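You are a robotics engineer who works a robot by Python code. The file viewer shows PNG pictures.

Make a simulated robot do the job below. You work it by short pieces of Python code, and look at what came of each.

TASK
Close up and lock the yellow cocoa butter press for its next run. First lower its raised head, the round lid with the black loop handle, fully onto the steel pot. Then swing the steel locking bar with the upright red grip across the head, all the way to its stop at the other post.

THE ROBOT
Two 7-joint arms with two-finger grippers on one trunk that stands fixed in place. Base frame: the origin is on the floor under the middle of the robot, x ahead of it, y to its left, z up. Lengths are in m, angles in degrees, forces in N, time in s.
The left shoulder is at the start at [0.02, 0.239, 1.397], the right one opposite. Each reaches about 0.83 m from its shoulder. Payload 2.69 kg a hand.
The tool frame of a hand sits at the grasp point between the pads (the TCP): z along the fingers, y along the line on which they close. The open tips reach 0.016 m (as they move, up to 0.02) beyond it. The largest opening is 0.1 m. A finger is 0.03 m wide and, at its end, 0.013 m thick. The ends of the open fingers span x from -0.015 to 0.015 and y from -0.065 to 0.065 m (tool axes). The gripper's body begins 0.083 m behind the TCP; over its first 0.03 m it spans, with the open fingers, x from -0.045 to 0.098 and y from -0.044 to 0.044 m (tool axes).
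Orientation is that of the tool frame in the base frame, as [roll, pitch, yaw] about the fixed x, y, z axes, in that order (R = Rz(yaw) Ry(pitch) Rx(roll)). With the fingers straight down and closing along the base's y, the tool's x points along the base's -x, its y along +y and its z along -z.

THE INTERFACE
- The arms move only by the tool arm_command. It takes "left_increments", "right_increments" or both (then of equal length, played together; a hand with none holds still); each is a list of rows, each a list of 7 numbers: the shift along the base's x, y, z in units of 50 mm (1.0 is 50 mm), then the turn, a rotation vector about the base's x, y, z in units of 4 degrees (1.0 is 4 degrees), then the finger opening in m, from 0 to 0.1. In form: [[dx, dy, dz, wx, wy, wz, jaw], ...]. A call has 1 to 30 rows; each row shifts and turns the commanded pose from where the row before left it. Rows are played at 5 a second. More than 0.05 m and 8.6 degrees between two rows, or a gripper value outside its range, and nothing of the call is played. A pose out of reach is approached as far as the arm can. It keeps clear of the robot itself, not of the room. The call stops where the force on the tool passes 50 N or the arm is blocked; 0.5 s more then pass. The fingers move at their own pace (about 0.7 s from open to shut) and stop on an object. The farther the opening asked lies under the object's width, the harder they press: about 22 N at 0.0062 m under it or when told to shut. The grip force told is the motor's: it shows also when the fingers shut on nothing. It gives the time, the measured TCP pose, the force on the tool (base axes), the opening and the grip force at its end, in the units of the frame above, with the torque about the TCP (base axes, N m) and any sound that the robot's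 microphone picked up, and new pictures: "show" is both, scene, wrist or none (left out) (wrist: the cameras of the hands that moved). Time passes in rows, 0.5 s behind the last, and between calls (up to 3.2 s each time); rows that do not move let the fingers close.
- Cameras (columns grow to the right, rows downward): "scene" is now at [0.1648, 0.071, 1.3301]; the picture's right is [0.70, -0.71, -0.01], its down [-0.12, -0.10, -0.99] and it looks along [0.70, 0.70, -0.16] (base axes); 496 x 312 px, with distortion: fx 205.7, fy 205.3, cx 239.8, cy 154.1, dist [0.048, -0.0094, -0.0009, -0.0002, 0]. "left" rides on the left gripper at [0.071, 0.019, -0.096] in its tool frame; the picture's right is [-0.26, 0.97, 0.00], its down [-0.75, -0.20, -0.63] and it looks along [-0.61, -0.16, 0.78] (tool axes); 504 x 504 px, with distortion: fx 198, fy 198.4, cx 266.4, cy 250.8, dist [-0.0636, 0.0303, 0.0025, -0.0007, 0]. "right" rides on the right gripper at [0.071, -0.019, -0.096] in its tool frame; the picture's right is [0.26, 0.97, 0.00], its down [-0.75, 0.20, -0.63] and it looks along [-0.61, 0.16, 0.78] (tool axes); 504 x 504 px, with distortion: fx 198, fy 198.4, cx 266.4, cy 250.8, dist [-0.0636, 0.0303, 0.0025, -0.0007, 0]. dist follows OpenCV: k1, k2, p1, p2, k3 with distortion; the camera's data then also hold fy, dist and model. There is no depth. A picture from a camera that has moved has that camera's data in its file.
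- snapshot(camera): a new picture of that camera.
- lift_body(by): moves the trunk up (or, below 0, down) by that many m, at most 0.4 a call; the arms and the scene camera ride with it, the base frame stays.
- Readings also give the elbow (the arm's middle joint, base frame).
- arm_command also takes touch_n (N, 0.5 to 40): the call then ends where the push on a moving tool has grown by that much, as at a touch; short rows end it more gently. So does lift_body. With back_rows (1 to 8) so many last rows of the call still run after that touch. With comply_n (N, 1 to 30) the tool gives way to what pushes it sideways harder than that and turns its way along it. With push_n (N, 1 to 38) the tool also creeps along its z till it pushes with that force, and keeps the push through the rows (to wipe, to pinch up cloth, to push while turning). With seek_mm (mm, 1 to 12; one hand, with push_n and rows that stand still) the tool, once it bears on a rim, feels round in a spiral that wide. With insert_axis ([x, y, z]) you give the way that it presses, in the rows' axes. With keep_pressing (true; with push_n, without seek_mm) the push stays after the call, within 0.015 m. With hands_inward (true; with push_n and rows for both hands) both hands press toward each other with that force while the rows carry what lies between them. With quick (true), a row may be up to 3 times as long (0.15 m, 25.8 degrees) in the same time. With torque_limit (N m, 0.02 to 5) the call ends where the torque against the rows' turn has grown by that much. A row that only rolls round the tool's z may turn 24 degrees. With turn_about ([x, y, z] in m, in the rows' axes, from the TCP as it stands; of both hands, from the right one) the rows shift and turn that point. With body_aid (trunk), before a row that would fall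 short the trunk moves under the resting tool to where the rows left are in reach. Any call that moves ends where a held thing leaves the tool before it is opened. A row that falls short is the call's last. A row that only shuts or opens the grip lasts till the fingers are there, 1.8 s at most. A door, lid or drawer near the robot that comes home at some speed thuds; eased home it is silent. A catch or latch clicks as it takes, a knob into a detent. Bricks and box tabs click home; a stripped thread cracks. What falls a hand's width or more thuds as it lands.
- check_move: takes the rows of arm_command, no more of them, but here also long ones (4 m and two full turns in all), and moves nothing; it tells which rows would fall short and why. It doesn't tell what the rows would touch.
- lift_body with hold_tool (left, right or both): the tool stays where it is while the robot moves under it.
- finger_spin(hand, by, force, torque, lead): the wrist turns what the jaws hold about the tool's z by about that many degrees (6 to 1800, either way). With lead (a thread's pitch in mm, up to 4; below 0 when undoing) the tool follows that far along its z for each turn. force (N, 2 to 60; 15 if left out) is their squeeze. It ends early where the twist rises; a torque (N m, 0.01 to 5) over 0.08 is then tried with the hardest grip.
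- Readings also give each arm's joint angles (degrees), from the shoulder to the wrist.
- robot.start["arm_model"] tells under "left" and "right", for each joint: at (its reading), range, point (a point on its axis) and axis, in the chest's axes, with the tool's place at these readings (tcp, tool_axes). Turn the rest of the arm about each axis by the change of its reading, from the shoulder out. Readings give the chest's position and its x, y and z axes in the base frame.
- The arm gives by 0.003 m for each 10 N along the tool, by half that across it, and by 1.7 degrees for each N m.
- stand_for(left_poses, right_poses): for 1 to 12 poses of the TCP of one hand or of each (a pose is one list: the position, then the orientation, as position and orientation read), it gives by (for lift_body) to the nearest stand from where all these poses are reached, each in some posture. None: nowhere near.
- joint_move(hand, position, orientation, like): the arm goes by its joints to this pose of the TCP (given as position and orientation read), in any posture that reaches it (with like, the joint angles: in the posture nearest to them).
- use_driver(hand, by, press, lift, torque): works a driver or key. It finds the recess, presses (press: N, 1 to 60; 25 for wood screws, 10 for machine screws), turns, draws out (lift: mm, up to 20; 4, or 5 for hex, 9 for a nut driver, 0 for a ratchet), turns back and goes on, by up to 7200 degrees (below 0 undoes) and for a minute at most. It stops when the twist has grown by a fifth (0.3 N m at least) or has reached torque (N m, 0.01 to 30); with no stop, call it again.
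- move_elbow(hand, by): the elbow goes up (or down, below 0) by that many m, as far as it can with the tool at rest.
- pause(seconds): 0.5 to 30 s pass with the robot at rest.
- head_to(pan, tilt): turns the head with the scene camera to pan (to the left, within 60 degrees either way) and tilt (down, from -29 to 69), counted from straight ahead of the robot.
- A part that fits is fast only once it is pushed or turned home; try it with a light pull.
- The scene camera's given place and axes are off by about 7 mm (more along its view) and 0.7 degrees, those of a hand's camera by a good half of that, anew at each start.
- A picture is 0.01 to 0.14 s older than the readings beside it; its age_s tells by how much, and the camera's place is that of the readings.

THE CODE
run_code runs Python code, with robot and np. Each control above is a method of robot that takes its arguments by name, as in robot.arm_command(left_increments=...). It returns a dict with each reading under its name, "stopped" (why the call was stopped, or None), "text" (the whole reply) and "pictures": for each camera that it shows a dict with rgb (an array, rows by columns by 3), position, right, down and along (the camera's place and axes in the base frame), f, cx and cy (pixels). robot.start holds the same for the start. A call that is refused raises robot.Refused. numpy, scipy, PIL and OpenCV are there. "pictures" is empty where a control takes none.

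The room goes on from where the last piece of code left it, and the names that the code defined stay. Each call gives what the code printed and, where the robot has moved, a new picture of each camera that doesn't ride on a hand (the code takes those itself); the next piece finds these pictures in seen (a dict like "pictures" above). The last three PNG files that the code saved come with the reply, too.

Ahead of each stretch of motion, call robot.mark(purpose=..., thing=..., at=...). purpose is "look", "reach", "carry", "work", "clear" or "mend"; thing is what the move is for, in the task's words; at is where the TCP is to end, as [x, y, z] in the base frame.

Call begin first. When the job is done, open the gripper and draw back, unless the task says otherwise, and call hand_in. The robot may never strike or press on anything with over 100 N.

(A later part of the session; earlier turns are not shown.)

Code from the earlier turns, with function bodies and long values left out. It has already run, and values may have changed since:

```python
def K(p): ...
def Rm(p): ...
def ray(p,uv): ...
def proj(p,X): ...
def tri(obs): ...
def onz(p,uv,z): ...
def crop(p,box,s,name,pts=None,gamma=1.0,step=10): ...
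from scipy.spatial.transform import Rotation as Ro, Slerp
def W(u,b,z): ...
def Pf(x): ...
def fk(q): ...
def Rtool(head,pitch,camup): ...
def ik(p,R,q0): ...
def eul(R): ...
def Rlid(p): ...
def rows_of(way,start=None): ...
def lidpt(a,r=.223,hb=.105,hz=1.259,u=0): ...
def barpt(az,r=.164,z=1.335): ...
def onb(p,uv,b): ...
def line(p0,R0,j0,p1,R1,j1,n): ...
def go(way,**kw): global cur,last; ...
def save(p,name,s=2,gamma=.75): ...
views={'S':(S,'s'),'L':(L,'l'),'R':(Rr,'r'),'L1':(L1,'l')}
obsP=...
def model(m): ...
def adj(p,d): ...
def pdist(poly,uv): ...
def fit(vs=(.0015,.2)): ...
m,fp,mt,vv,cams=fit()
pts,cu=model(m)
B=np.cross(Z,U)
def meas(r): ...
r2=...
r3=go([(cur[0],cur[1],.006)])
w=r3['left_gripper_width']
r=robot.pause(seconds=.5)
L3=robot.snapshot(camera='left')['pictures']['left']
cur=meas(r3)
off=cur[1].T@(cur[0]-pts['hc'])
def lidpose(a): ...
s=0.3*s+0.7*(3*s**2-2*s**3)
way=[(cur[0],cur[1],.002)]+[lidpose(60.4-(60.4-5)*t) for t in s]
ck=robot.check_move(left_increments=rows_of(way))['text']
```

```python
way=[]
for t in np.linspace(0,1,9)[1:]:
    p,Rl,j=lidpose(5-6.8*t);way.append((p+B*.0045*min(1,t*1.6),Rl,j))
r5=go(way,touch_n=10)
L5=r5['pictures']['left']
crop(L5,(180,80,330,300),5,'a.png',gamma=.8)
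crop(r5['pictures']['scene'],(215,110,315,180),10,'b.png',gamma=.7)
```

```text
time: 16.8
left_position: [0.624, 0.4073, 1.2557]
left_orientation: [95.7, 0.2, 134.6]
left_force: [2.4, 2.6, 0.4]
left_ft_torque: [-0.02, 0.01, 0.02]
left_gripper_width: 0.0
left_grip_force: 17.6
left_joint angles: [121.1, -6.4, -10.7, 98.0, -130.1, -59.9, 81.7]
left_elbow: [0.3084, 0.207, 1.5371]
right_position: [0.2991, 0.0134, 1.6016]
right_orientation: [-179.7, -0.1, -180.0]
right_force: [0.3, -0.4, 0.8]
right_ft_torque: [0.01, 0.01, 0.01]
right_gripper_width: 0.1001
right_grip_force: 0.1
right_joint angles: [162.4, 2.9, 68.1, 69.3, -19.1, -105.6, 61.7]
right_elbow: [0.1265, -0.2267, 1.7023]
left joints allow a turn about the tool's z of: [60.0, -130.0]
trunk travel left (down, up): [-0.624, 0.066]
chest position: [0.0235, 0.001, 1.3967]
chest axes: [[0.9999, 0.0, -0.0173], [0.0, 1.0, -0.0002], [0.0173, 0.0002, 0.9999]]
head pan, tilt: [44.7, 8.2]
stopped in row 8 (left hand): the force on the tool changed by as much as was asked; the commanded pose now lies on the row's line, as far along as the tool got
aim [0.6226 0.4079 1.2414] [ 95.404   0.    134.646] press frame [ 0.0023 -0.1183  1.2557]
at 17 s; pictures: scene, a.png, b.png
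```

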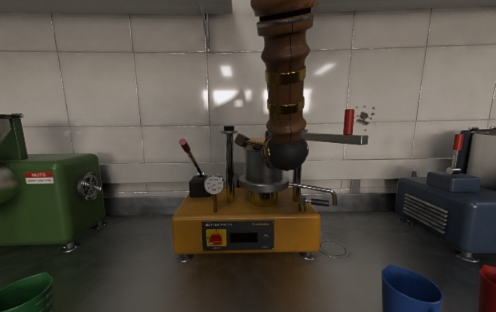

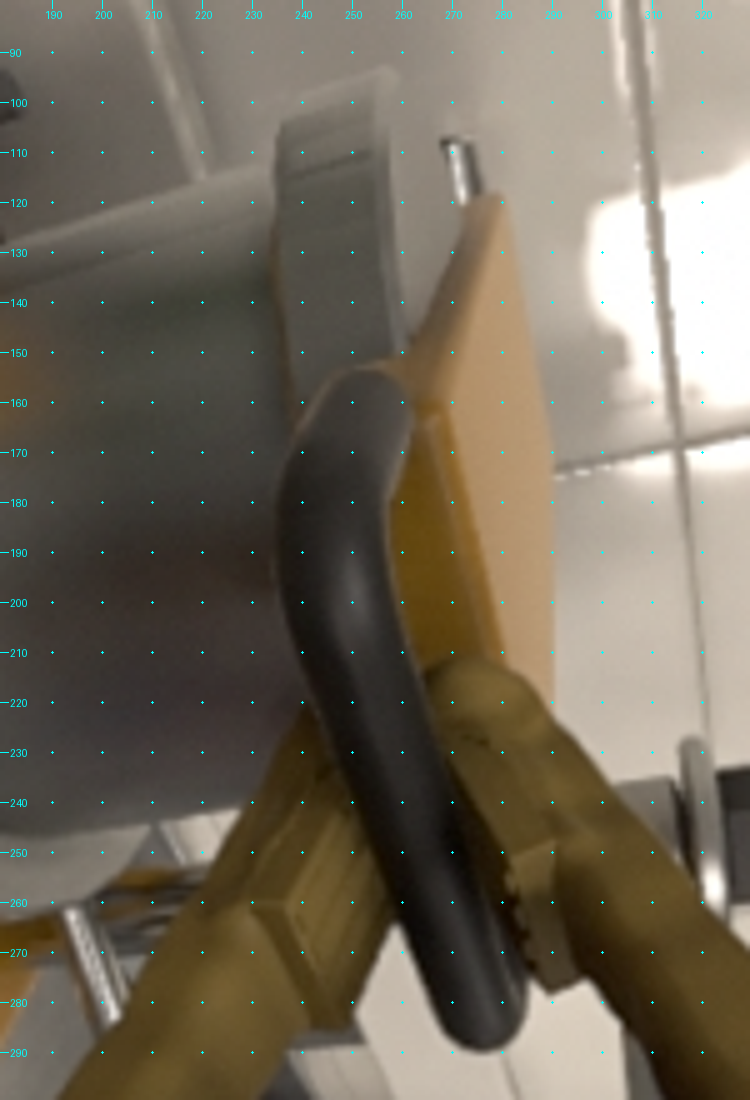

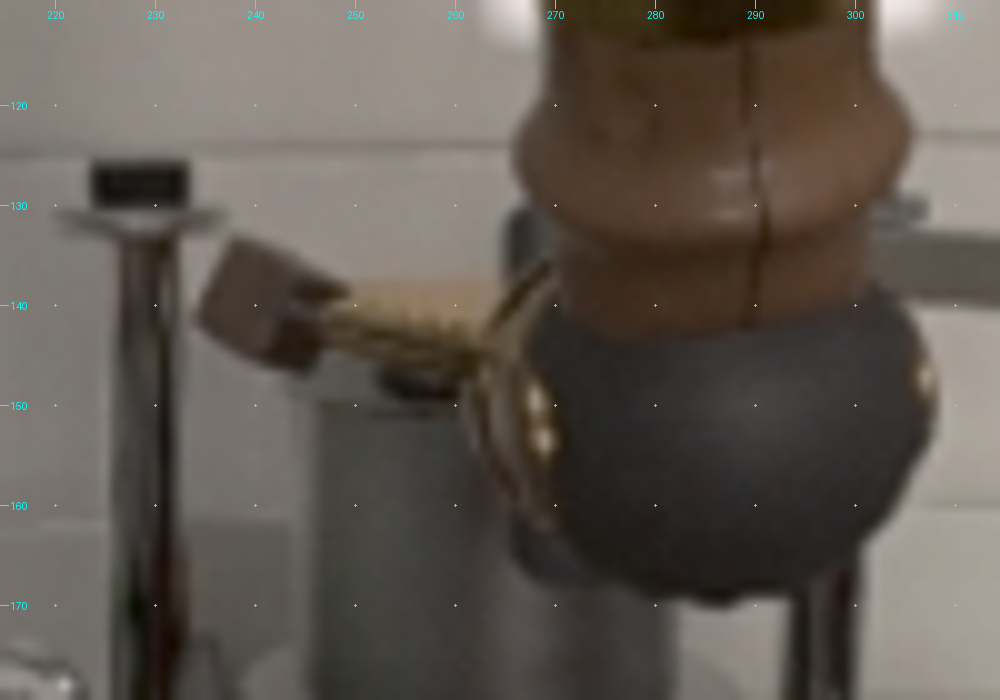

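```python
piv=pts['postR'];gp=(fp['grip_top']+fp['grip_bot'])/2
rb=np.linalg.norm((gp-piv)[:2]);az0=np.degrees(np.arctan2(*(gp-piv)[1::-1]));az1=np.degrees(m['yaw'])-180;print(rb,az0,az1)
zg=1.328
def reachway(h0,pb,cu_,n=20):
    R0=Rtool(h0,pb,cu_);pre=barpt(az0,rb,zg)-.06*R0[:,2]
    p0,Ra=cur;c1=p0-.10*B;c2=pre-.07*R0[:,2]
    s=np.linspace(0,1,n+1)[1:];s=0.35*s+0.65*(3*s**2-2*s**3);sl=Slerp([0,1],Ro.from_matrix([Ra,R0]));w=[]
    for t in s:
        p=(1-t)**3*p0+3*(1-t)**2*t*c1+3*(1-t)*t*t*c2+t**3*pre
        k=np.clip((t-.13)/.87,0,1);k=.7*k+.3*(3*k*k-2*k**3)
        w.append((p,sl(min(k,1)).as_matrix(),.045+.015*k))
    return w
for cu_,pb in ((1,28),(1,35),(0,45)):
  for h0,h1 in ((35,-10),(30,0),(40,-15)):
    w=reachway(h0,pb,cu_)
    w2=[(barpt(az0+(az1-2-az0)*s,rb,zg),Rtool(h0+(h1-h0)*s,pb,cu_),.02) for s in np.linspace(0,1,10)]
    print(cu_,pb,h0,h1,robot.check_move(left_increments=rows_of(w+w2))['text'])
w=reachway(35,28,1);print(np.array(rows_of(w)));print(np.array([Pf(x[0]) for x in w]))
```

```text
0.17039961638505985 -104.78615679347124 -225.35395926778085
1 28 35 -10 every row is in reach
1 28 30 0 every row is in reach
1 28 40 -15 every row is in reach
1 35 35 -10 every row is in reach
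1 35 30 0 every row is in reach
1 35 40 -15 every row is in reach
0 45 35 -10 every row is in reach
0 45 30 0 every row is in reach
0 45 40 -15 every row is in reach
[[-0.0899 -0.0961  0.0039  0.      0.      0.      0.045 ]
 [-0.1094 -0.142   0.0179  0.      0.      0.      0.045 ]
 [-0.1117 -0.1892  0.0413  0.      0.      0.      0.045 ]
 [-0.0974 -0.2364  0.0728  0.0864  0.1074 -0.0523  0.0451]
 [-0.0686 -0.2809  0.1096  0.6333  0.787  -0.3833  0.0458]
 [-0.0289 -0.3196  0.1478  0.7802  0.9695 -0.4722  0.0466]
 [ 0.0174 -0.3492  0.183   0.9196  1.1427 -0.5566  0.0476]
 [ 0.066  -0.3666  0.2113  1.0412  1.2938 -0.6303  0.0487]
 [ 0.1125 -0.3696  0.2292  1.1358  1.4113 -0.6875  0.0499]
 [ 0.1531 -0.3572  0.2343  1.1961  1.4863 -0.724   0.0512]
 [ 0.1851 -0.3295  0.2257  1.2178  1.5133 -0.7372  0.0525]
 [ 0.2064 -0.2881  0.2039  1.1996  1.4906 -0.7261  0.0538]
 [ 0.2163 -0.2361  0.1708  1.1434  1.4208 -0.6921  0.055 ]
 [ 0.215  -0.1776  0.1297  1.054   1.3097 -0.638   0.0562]
 [ 0.2039 -0.1175  0.0849  0.9385  1.1661 -0.5681  0.0572]
 [ 0.1846 -0.0611  0.0413  0.8055  1.0009 -0.4876  0.058 ]
 [ 0.1594 -0.0135  0.0035  0.6639  0.825  -0.4019  0.0587]
 [ 0.1305  0.0211 -0.0241  0.5219  0.6486 -0.3159  0.0593]
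 [ 0.0999  0.0398 -0.0386  0.3856  0.4792 -0.2334  0.0597]
 [ 0.0688  0.0416 -0.0389  0.2579  0.3205 -0.1561  0.06  ]]
[[ 0.0025 -0.1249  1.2559]
 [ 0.0037 -0.1337  1.2568]
 [ 0.0065 -0.1444  1.2589]
 [ 0.0115 -0.1561  1.2625]
 [ 0.0191 -0.1684  1.268 ]
 [ 0.0294 -0.1807  1.2754]
 [ 0.0425 -0.1923  1.2845]
 [ 0.0578 -0.2029  1.2951]
 [ 0.0749 -0.2119  1.3065]
 [ 0.093  -0.219   1.3183]
 [ 0.1113 -0.224   1.3295]
 [ 0.1288 -0.2267  1.3397]
 [ 0.1448 -0.2273  1.3483]
 [ 0.1586 -0.2259  1.3548]
 [ 0.17   -0.2228  1.359 ]
 [ 0.1786 -0.2184  1.3611]
 [ 0.1847 -0.2132  1.3613]
 [ 0.1885 -0.2078  1.36  ]
 [ 0.1906 -0.2029  1.3581]
 [ 0.1916 -0.1989  1.3562]]
at 17 s; pictures: scene
```

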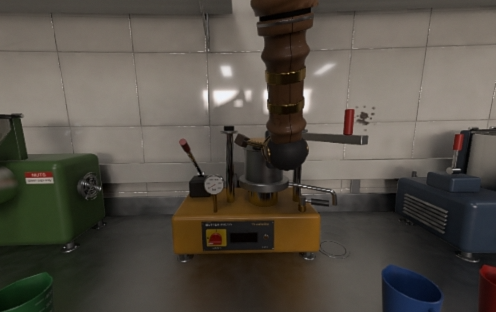

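```python
robot.mark(purpose='clear',thing='black loop handle of the press head',at=[float(v) for v in cur[0]])
r6=go([(cur[0],cur[1],.045)])
crop(r6['pictures']['left'],(180,80,330,300),4,'c.png',gamma=.8)
robot.mark(purpose='reach',thing='upright red grip of the steel locking bar',at=[float(v) for v in barpt(az0,rb,zg)])
r7=go(reachway(38,28,1,n=18))
L7=r7['pictures']['left'];S7=r7['pictures']['scene']
gpts=[fp['grip_top'],fp['grip_bot'],fp['bar_end_topL'],pts['postR'],pts['postL']]
crop(adj(L7,mt['l']),(0,0,504,504),2,'a.png',pts=gpts,gamma=.8,step=50)
crop(S7,(200,70,400,215),6,'b.png',gamma=.7)
```

```text
time: 17.5
left_position: [0.6235, 0.4079, 1.2542]
left_orientation: [95.8, 0.3, 134.5]
left_force: [-0.1, -0.8, 0.7]
left_mean force: [0.28, 0.37, -0.08]
left_ft_torque: [-0.01, -0.01, -0.02]
left_gripper_width: 0.0446
left_grip_force: 0.0
left_joint angles: [121.1, -6.5, -10.7, 98.2, -130.2, -59.9, 81.8]
left_elbow: [0.3084, 0.207, 1.5371]
right_position: [0.2991, 0.0132, 1.6018]
right_orientation: [-179.7, 0.0, -180.0]
right_force: [-0.4, -0.5, -0.3]
right_mean force: [-0.05, 0.01, -0.04]
right_ft_torque: [-0.02, 0.02, -0.01]
right_gripper_width: 0.1001
right_grip_force: 0.0
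right_joint angles: [162.4, 3.0, 68.1, 69.3, -19.1, -105.6, 61.7]
right_elbow: [0.1265, -0.2267, 1.7023]
left joints allow a turn about the tool's z of: [60.0, -130.0]
trunk travel left (down, up): [-0.624, 0.066]
chest position: [0.0236, 0.0008, 1.3967]
chest axes: [[0.9998, 0.0, -0.0173], [0.0, 1.0, -0.0001], [0.0173, 0.0001, 0.9998]]
head pan, tilt: [44.7, 8.2]
aim [0.624  0.4073 1.2557] [ 95.7   0.2 134.6] press frame [ 0.0015 -0.1182  1.2542]
Traceback (most recent call last):
  File "code18", line 6, in <module>
    r7=go(reachway(38,28,1,n=18))
  File "code8", line 5, in go
    last=robot.arm_command(left_increments=rows,show='both',**kw)
Refused: row 9 steps farther than a row can; nothing moved
at 18 s; pictures: scene, c.png
```

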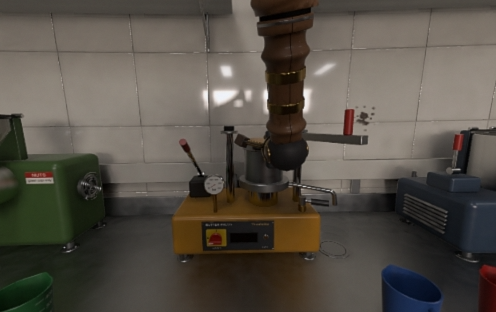

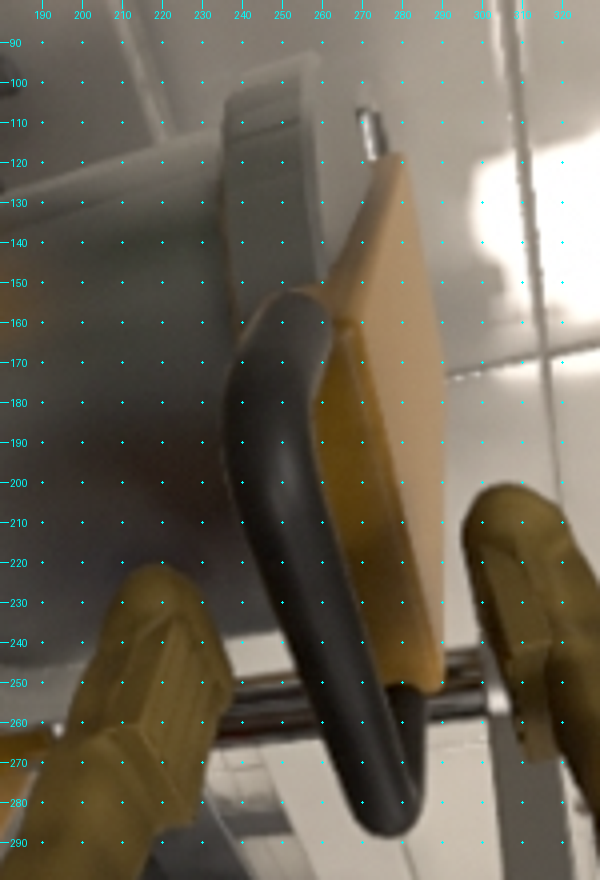

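```python
cur=meas(r6)
w=reachway(38,28,1,n=21);print(np.linalg.norm(np.array(rows_of(w))[:,3:6],axis=1).max()*4)
r7=go(w)
L7=r7['pictures']['left'];S7=r7['pictures']['scene']
gpts=[fp['grip_top'],fp['grip_bot'],fp['bar_end_topL'],pts['postR'],pts['postL']]
crop(adj(L7,mt['l']),(0,0,504,504),2,'a.png',pts=gpts,gamma=.8,step=50)
crop(S7,(200,70,400,215),6,'b.png',gamma=.7)
```

```text
7.812429940629418
time: 22.9
left_position: [0.7003, 0.2125, 1.3561]
left_orientation: [-179.6, -61.6, 37.4]
left_force: [0.4, -0.4, 0.0]
left_ft_torque: [-0.01, -0.01, 0.01]
left_gripper_width: 0.059
left_grip_force: 0.1
left_joint angles: [132.1, -7.5, 15.2, 72.6, -85.6, -49.3, -71.8]
left_elbow: [0.2757, 0.1883, 1.5883]
right_position: [0.2991, 0.013, 1.6018]
right_orientation: [-179.7, 0.0, -180.0]
right_force: [0.6, 1.3, -1.0]
right_ft_torque: [0.02, -0.02, -0.01]
right_gripper_width: 0.1001
right_grip_force: 0.1
right_joint angles: [162.4, 2.9, 68.1, 69.3, -19.1, -105.7, 61.7]
right_elbow: [0.1265, -0.2267, 1.7023]
left joints allow a turn about the tool's z of: [90.0, -240.0]
trunk travel left (down, up): [-0.624, 0.066]
chest position: [0.0236, 0.0006, 1.3965]
chest axes: [[0.9999, 0.0, -0.0173], [0.0, 1.0, 0.0001], [0.0173, -0.0001, 0.9999]]
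head pan, tilt: [44.7, 8.2]
aim [0.7013 0.2137 1.3562] [180. -62.  38.] press frame [ 0.1945 -0.2009  1.3561]
at 23 s; pictures: scene, a.png, b.png
```

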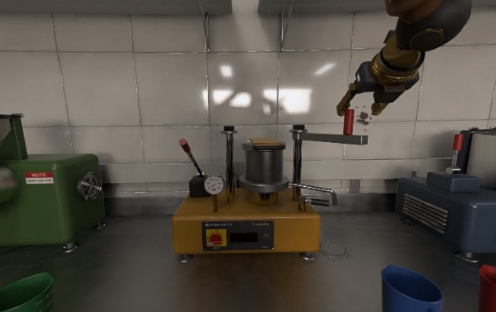

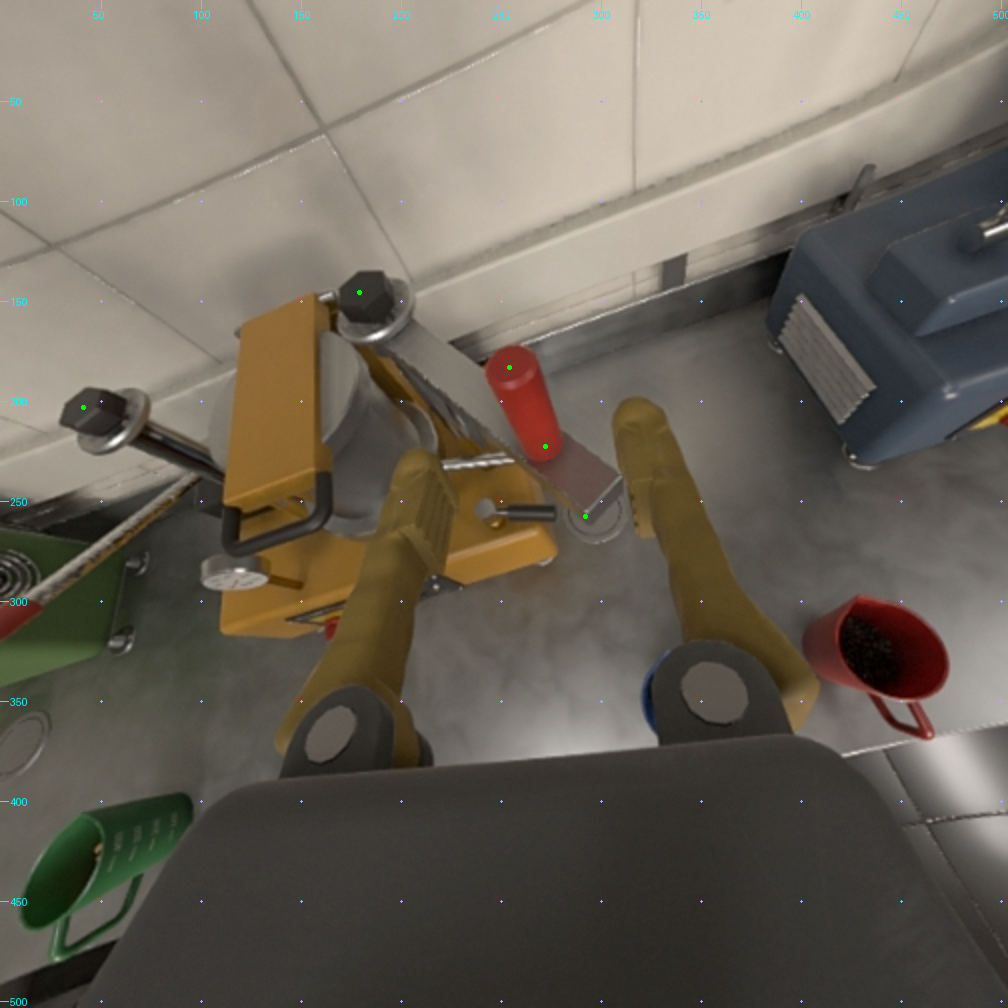

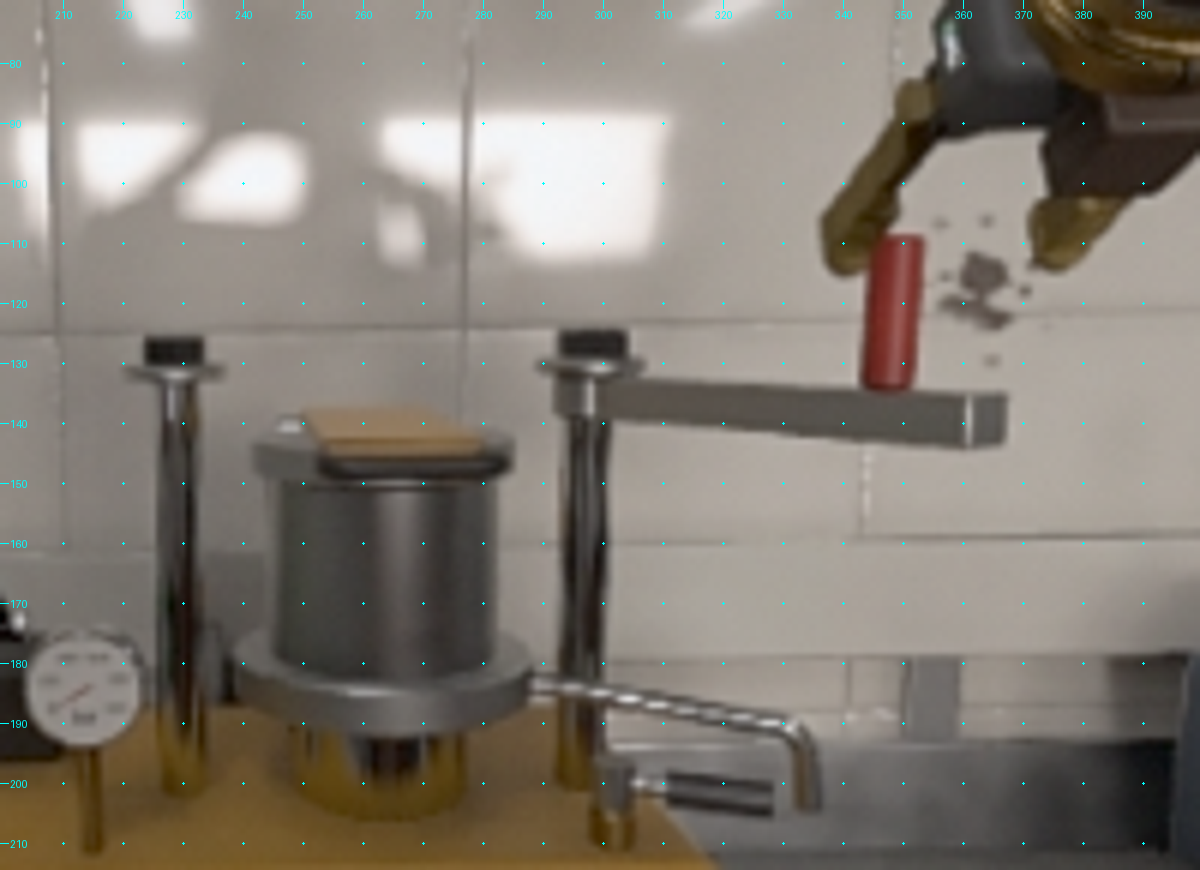

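```python
views['L7']=(L7,'l')
obsP+=[('grip_top','L7',(255,182.5)),('grip_bot','L7',(271.3,221.5)),('postR','L7',(179.7,145.7)),('postL','L7',(42,203.5)),('bar_end_topL','L7',(292,256))]
m2,fp2,mt2,vv2,cams2=fit()
pts2,_=model(m2);piv=pts2['postR'];gp=(fp2['grip_top']*.6+fp2['grip_bot']*.4)
rb=np.linalg.norm((gp-piv)[:2]);az0=np.degrees(np.arctan2(*(gp-piv)[1::-1]));az1=np.degrees(m2['yaw'])-180;print(piv,pts2['postL'],fp2,rb,az0,az1)
cur=meas(r7);R0=Rtool(38,28,1)
way=line(cur[0],cur[1],.06,barpt(az0,rb,1.326),R0,.045,6)
r8=go(way)
r9=go([(cur[0],cur[1],.016)])
crop(r9['pictures']['left'],(150,110,390,330),4,'a.png',gamma=.8,step=20)
crop(r9['pictures']['scene'],(280,70,400,170),7,'b.png',gamma=.7)
```

```text
cost 26.37324104116608 n 207
[-0.4  1.   0.6  0.1  0.5  0.3  0.3  1.  -1.5  0.7  0.8  0.6  0.6 -0.
 -0.7  0.5  1.3 -0.5 -0.1  0.2  0.3  0.5 -0.4  1.  -0.3  0.3  0.1 -0.4
 -0.  -0.2  0.1  0.5  0.1 -0.1 -0.1  0.5 -0.  -0.9  0.1 -0.2  0.4  0.4
 -0.1  0.7  0.3 -0.5  0.  -0.6  0.6 -0.1  0.1 -0.2 -0.3  0.1 -0.6  0.1
 -0.3  0.3  0.1 -0.1  0.8 -0.8  0.   0.1  0.   0.   0.3  0.2 -0.1 -0.
  0.2  0.1  0.   0.  -0.1 -0.1  0.   0.1  0.3  0.3 -0.3 -0.5 -0.3  0.2
  0.1  0.  -0.2  0.2  0.6 -0.   0.8 -0.3  2.1 -0.3 -0.2  0.  -0.3 -0.5
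  0.5 -0.7  0.  -0.7  0.3 -0.  -0.2 -0.2  0.5 -0.4 -0.6  0.  -1.  -0.8
 -0.4  1.   0.3 -0.5 -2.7  3.6  0.6 -0.9 -0.8 -0.8  0.1  1.2  2.2 -0.9
 -0.1  0.2  0.5  2.1 -0.   0.1  0.4  0.3  0.5 -1.  -0.6  0.2  0.4  0.3
 -0.8 -0.9  0.3  0.2  0.4 -0.1 -0.8 -1.9  0.6 -0.6 -0.1  0.2  0.6 -0.1
 -0.6  0.5  0.1  0.1 -0.2 -0.3  0.1  0.1  0.1  0.1  0.1 -0.4  0.9 -0.
 -0.1  0.1  0.3 -0.1 -0.4  0.3  0.  -0.3 -0.2 -0.3 -0.2 -0.6  0.   0.1
 -0.2 -0.  -0.1  0.1  0.1  0.  -0.1  0.  -0.  -0.   0.   0.  -0.  -0.2
  0.   0.   0.   0.   0.   0.   0.  -0.   0.   0.   0. ]
[0.7873 0.4116 1.3078] [0.6268 0.5737 1.3078] {'grip_top': array([0.7438, 0.2467, 1.3505]), 'grip_bot': array([0.7441, 0.2468, 1.288 ]), 'spout_tip': array([0.8299, 0.2984, 1.0518]), 'valve_end': array([0.7608, 0.2907, 1.0808]), 'bar_end_topL': array([0.72  , 0.2098, 1.2872]), 'stain': array([1.2039, 0.3318, 1.3413])} 0.17042341395855526 -104.73359153578163 -225.29610663114119
time: 24.7
left_position: [0.7444, 0.2473, 1.3251]
left_orientation: [179.6, -62.3, 38.4]
left_force: [0.0, 0.3, -0.4]
left_ft_torque: [-0.04, 0.04, -0.01]
left_gripper_width: 0.0468
left_grip_force: 0.0
left_joint angles: [122.1, -5.4, 12.0, 60.1, -86.3, -46.2, -75.6]
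left_elbow: [0.3076, 0.2038, 1.5408]
right_position: [0.299, 0.0131, 1.6018]
right_orientation: [-179.7, 0.0, -180.0]
right_force: [0.2, 1.1, -0.1]
right_ft_torque: [-0.01, 0.0, -0.03]
right_gripper_width: 0.1001
right_grip_force: 0.0
right_joint angles: [162.4, 2.9, 68.1, 69.3, -19.1, -105.7, 61.7]
right_elbow: [0.1265, -0.2267, 1.7023]
left joints allow a turn about the tool's z of: [80.0, -250.0]
trunk travel left (down, up): [-0.624, 0.066]
chest position: [0.0236, 0.0008, 1.3965]
chest axes: [[0.9998, 0.0, -0.0173], [0.0, 1.0, 0.0], [0.0173, 0.0, 0.9998]]
head pan, tilt: [44.7, 8.2]
aim [0.7439 0.2467 1.326 ] [180. -62.  38.] press frame [ 0.2007 -0.1451  1.3251]
time: 25.4
left_position: [0.744, 0.249, 1.3262]
left_orientation: [-179.8, -62.4, 38.3]
left_force: [-2.2, 2.5, 0.0]
left_mean force: [-0.64, 1.14, -0.06]
left_ft_torque: [0.02, 0.05, 0.01]
left_gripper_width: 0.0182
left_grip_force: 4.5
left_joint angles: [121.8, -5.4, 12.0, 59.5, -86.0, -46.7, -76.3]
left_elbow: [0.3089, 0.1984, 1.543]
right_position: [0.2989, 0.0138, 1.6018]
right_orientation: [-179.7, 0.0, -180.0]
right_force: [0.1, 0.4, 0.4]
right_mean force: [0.02, 0.25, -0.04]
right_ft_torque: [0.01, -0.02, -0.01]
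right_gripper_width: 0.1001
right_grip_force: 0.0
right_joint angles: [162.4, 2.9, 68.1, 69.2, -19.1, -105.7, 61.7]
right_elbow: [0.1265, -0.2267, 1.7023]
left joints allow a turn about the tool's z of: [80.0, -250.0]
trunk travel left (down, up): [-0.624, 0.066]
chest position: [0.0234, 0.0013, 1.3964]
chest axes: [[0.9999, 0.0, -0.0172], [0.0, 1.0, -0.0005], [0.0172, 0.0005, 0.9999]]
head pan, tilt: [44.7, 8.2]
aim [0.7439 0.2467 1.326 ] [180. -62.  38.] press frame [ 0.1992 -0.1441  1.3262]
at 25 s; pictures: scene, a.png, b.png
```

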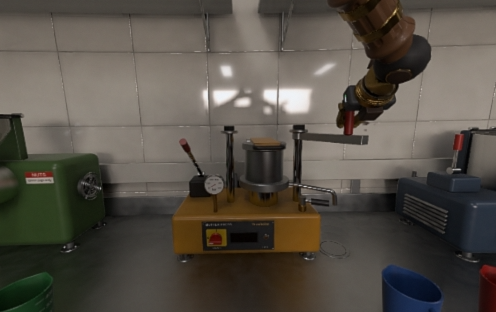

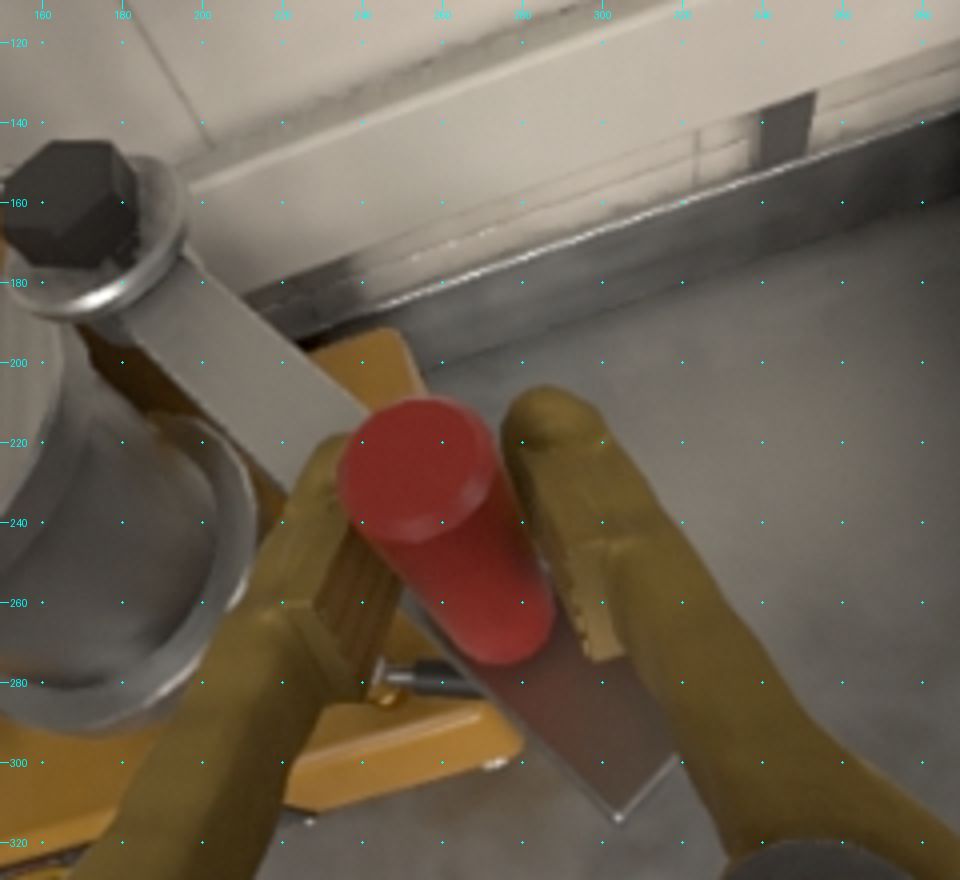

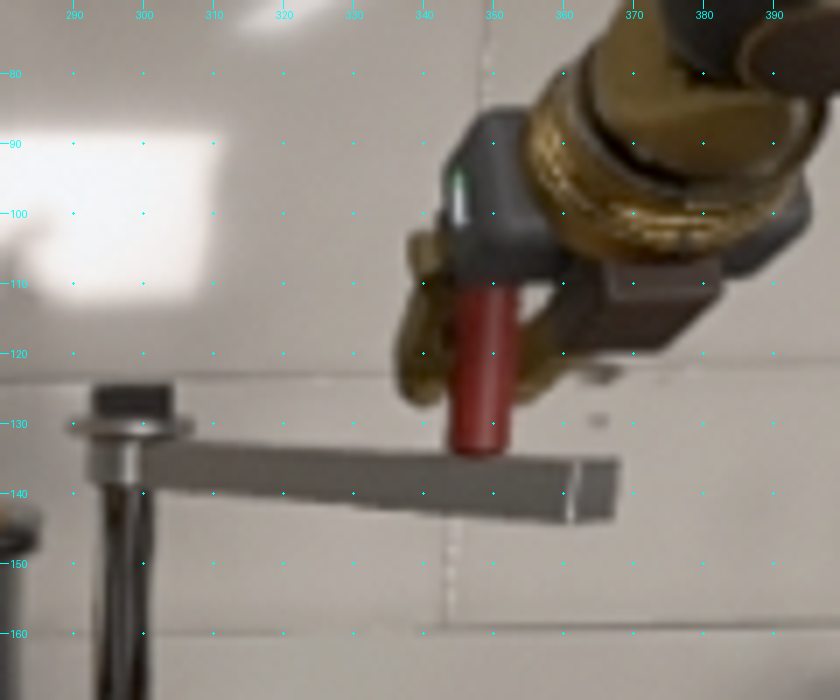

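```python
def barpose(az):
    t=(az-az0)/(az1-az0);return barpt(az,rb,1.326),Rtool(38-50*t,28,1),.016
s=np.linspace(0,1,27)[1:];s=0.35*s+0.65*(3*s**2-2*s**3)
way=[barpose(az0+(az1+10-az0)*t) for t in s]
ck=robot.check_move(left_increments=rows_of(way+[barpose(az1-4)]))['text'];print(ck)
if ck.startswith('every'):
    robot.mark(purpose='work',thing='steel locking bar, swung by its red grip to its stop at the other post',at=[float(v) for v in barpose(az1)[0]])
    r10=go(way)
    crop(adj(r10['pictures']['left'],mt2['l']),(0,0,504,504),2,'a.png',pts=[piv,pts2['postL']],gamma=.8,step=50)
    crop(r10['pictures']['scene'],(150,60,340,215),6,'b.png',gamma=.7)
```

```text
every row is in reach
time: 29.9
left_position: [0.6256, 0.4524, 1.3238]
left_orientation: [179.5, -62.3, 1.0]
left_force: [0.6, 0.0, -1.9]
left_ft_torque: [0.03, -0.04, -0.01]
left_gripper_width: 0.0162
left_grip_force: 1.2
left_joint angles: [148.8, 51.4, 8.6, 98.0, -154.4, -12.3, -76.4]
left_elbow: [0.1509, 0.4881, 1.5565]
right_position: [0.2995, 0.0129, 1.6017]
right_orientation: [-179.8, 0.0, -180.0]
right_force: [0.2, -0.6, -0.1]
right_ft_torque: [0.0, -0.03, -0.02]
right_gripper_width: 0.1001
right_grip_force: 0.0
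right_joint angles: [162.4, 3.0, 68.1, 69.3, -19.1, -105.6, 61.7]
right_elbow: [0.1265, -0.2267, 1.7023]
left joints allow a turn about the tool's z of: [110.0, -310.0]
trunk travel left (down, up): [-0.624, 0.066]
chest position: [0.0239, 0.0005, 1.3967]
chest axes: [[0.9998, 0.0, -0.0176], [0.0, 1.0, 0.0002], [0.0176, -0.0002, 0.9998]]
head pan, tilt: [44.7, 8.2]
stopped in row 20 (left hand): the held thing left the tool; the commanded pose is now the measured one
aim [0.6482 0.51   1.326 ] [180.     -62.      -7.8528] press frame [-0.0287 -0.0854  1.3238]
at 30 s; pictures: scene, a.png, b.png
```

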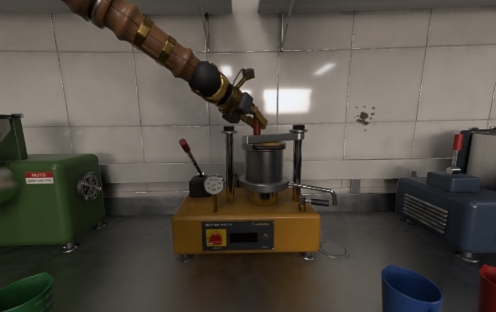

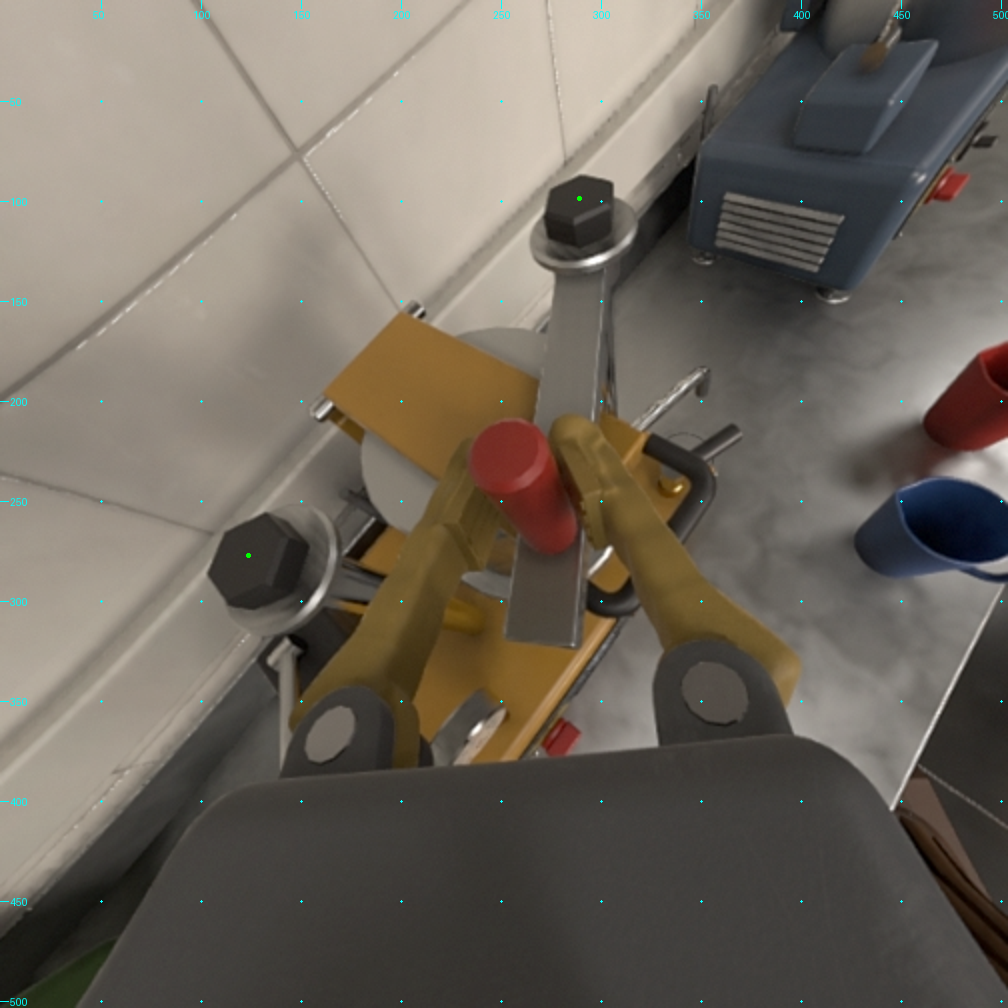

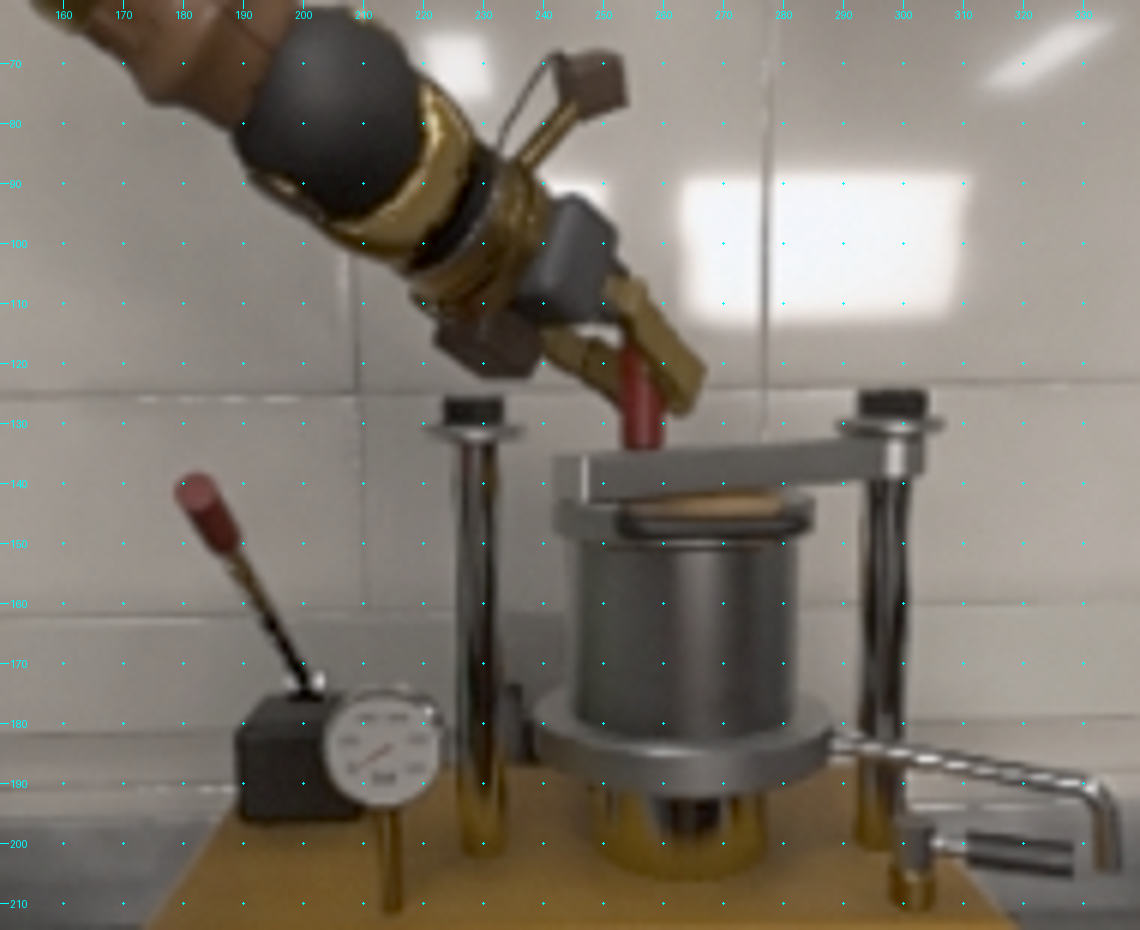

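```python
d=cur[0]-piv;azn=np.degrees(np.arctan2(d[1],d[0]))-360;rn=np.hypot(d[0],d[1]);print(azn,rn)
def barpose2(az):
    t=np.clip((az-azn)/(az1-azn),0,1);return barpt(az,rn+(rb-.001-rn)*t,1.3245+.001*t),Rtool(1-15*t,28,1),.0125
s=np.linspace(0,1,9)[1:];s=0.35*s+0.65*(3*s**2-2*s**3)
way=[barpose2(azn+(az1+5-azn)*t) for t in s]
way2=[barpose2(a) for a in np.linspace(az1+5,az1-6,12)[1:]]
ck=robot.check_move(left_increments=rows_of(way+way2))['text'];print(ck)
if ck.startswith('every'):
    r11=go(way)
    if r11['stopped'] is None and np.linalg.norm(r11['left_force'])<15:
        r11=go(way2,touch_n=12)
    crop(adj(r11['pictures']['left'],mt2['l']),(0,0,504,504),2,'a.png',pts=[piv,pts2['postL'],barpt(az1,rb,1.3505)],gamma=.8,step=50)
    crop(r11['pictures']['scene'],(150,60,340,215),6,'b.png',gamma=.7)
    d=np.array(r11['left_position'])-piv;print(np.degrees(np.arctan2(d[1],d[0]))-360,np.hypot(d[0],d[1]),az1)
```

```text
-194.174180248218 0.16674604703930257
every row is in reach
time: 32.0
left_position: [0.6584, 0.5176, 1.3249]
left_orientation: [179.5, -62.1, -11.4]
left_force: [3.1, -4.7, 0.5]
left_ft_torque: [-0.07, -0.02, -0.05]
left_gripper_width: 0.0147
left_grip_force: 9.4
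left_joint angles: [137.8, 47.9, 4.3, 71.2, -140.0, 21.6, -92.5]
left_elbow: [0.1891, 0.4754, 1.5399]
right_position: [0.299, 0.011, 1.5994]
right_orientation: [-179.8, -0.1, -180.0]
right_force: [-0.8, -0.8, -0.1]
right_ft_torque: [-0.03, 0.0, -0.01]
right_gripper_width: 0.1001
right_grip_force: 0.0
right_joint angles: [162.5, 3.1, 68.0, 69.5, -19.1, -105.6, 61.7]
right_elbow: [0.126, -0.2284, 1.703]
left joints allow a turn about the tool's z of: [90.0, -270.0]
trunk travel left (down, up): [-0.624, 0.066]
chest position: [0.0245, 0.0007, 1.3961]
chest axes: [[0.9998, 0.0, -0.018], [0.0, 1.0, 0.0004], [0.018, -0.0004, 0.9998]]
head pan, tilt: [44.7, 8.2]
aim [0.6584 0.5209 1.3253] [180.     -62.     -11.5901] press frame [-0.0521 -0.0163  1.3249]
time: 34.5
left_position: [0.6715, 0.5309, 1.326]
left_orientation: [178.2, -61.9, -12.6]
left_force: [0.5, -2.4, 0.2]
left_ft_torque: [-0.05, 0.02, -0.02]
left_gripper_width: 0.0148
left_grip_force: 8.0
left_joint angles: [131.0, 45.5, 4.4, 59.9, -139.5, 31.5, -89.4]
left_elbow: [0.2112, 0.4643, 1.5253]
right_position: [0.299, 0.0101, 1.598]
right_orientation: [-179.8, 0.0, -180.0]
right_force: [-0.3, 0.8, -0.1]
right_ft_torque: [-0.01, 0.02, 0.0]
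right_gripper_width: 0.1001
right_grip_force: 0.1
right_joint angles: [162.5, 3.3, 68.0, 70.0, -19.1, -105.3, 61.7]
right_elbow: [0.1274, -0.2305, 1.7017]
left joints allow a turn about the tool's z of: [90.0, -270.0]
trunk travel left (down, up): [-0.623, 0.067]
chest position: [0.0242, -0.0019, 1.3964]
chest axes: [[0.9999, 0.0, -0.0173], [0.0001, 1.0, 0.0007], [0.0173, -0.0007, 0.9999]]
head pan, tilt: [44.7, 8.2]
stopped in row 10 (left hand): the force on the tool changed by as much as was asked; the commanded pose now lies on the row's line, as far along as the tool got
aim [0.6813 0.5438 1.3255] [180. -62. -14.] press frame [-0.0523  0.0024  1.326 ]
-225.86791908899124 0.16626043274924343 -225.29610663114119
at 35 s; pictures: scene, a.png, b.png
```

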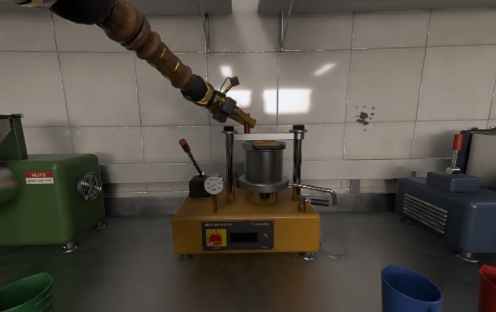

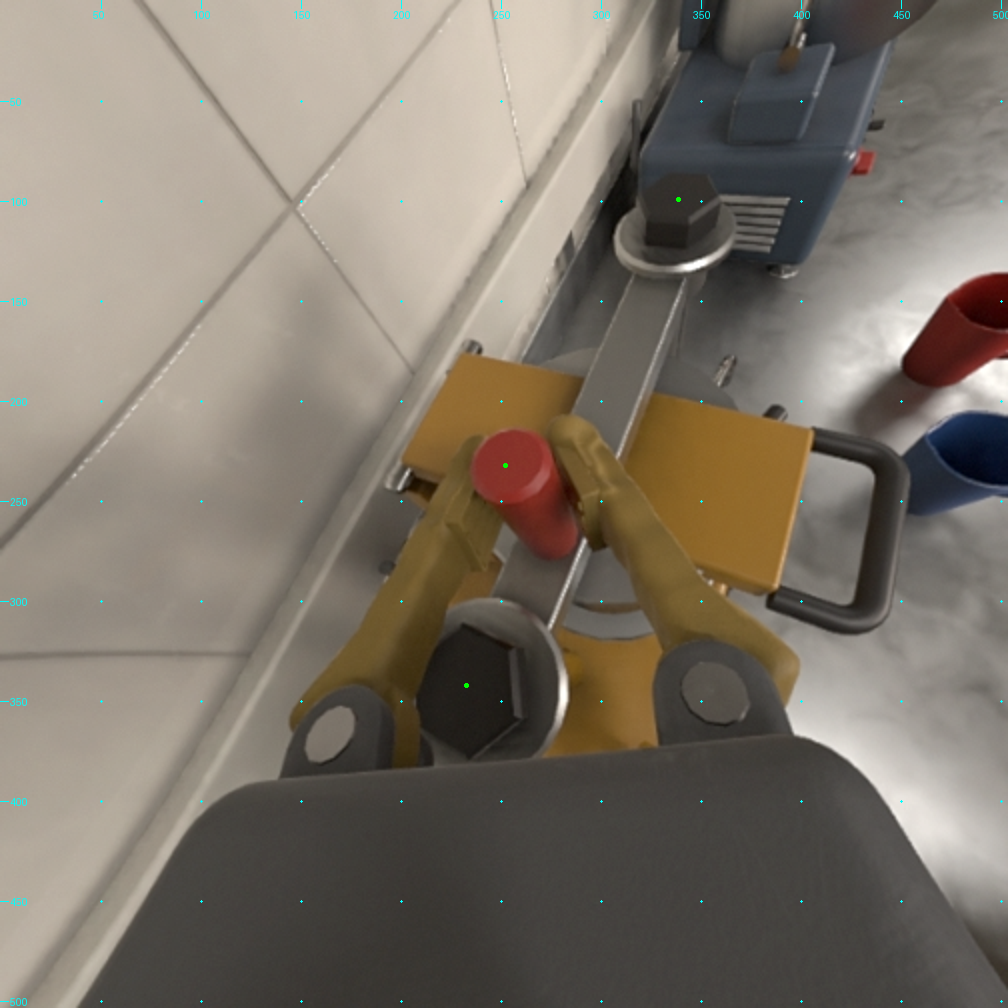

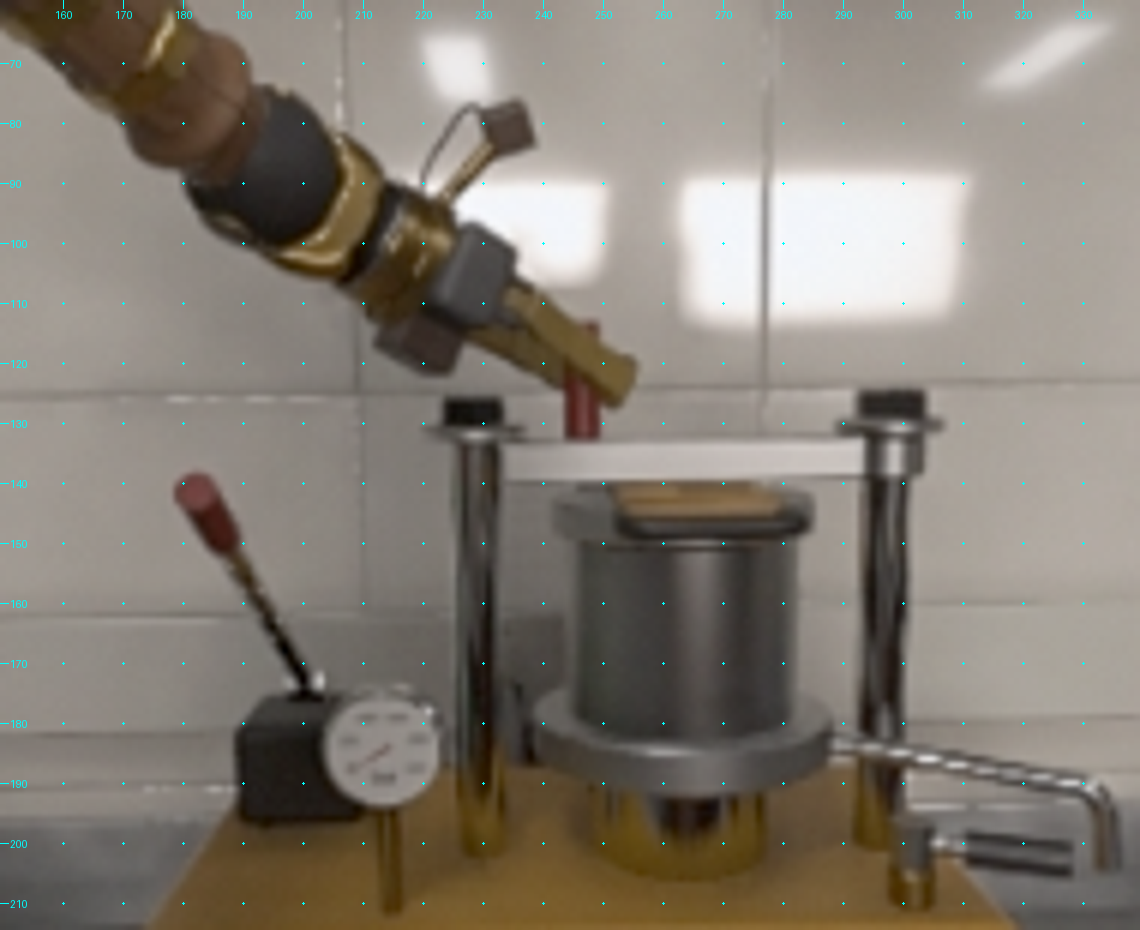

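```python
L11=adj(robot.snapshot(camera='left')['pictures']['left'],mt2['l'])
crop(L11,(190,200,330,390),6,'a.png',gamma=.7)
crop(L11,(270,70,390,230),6,'b.png',gamma=.7)
a=onz(L11,(338.5,98),1.3078);b=onz(L11,(231,344.5),1.3078);g=onz(L11,(256,231),1.3505)
ang=lambda v:np.degrees(np.arctan2(v[1],v[0]))
print(a,b,g,ang(b-a),ang(g-a))
```

```text
[0.7893 0.4107 1.3078] [0.6259 0.5753 1.3078] [0.667  0.5307 1.3505] 134.78292566345462 135.5320777500258
at 35 s; pictures: a.png, b.png
```

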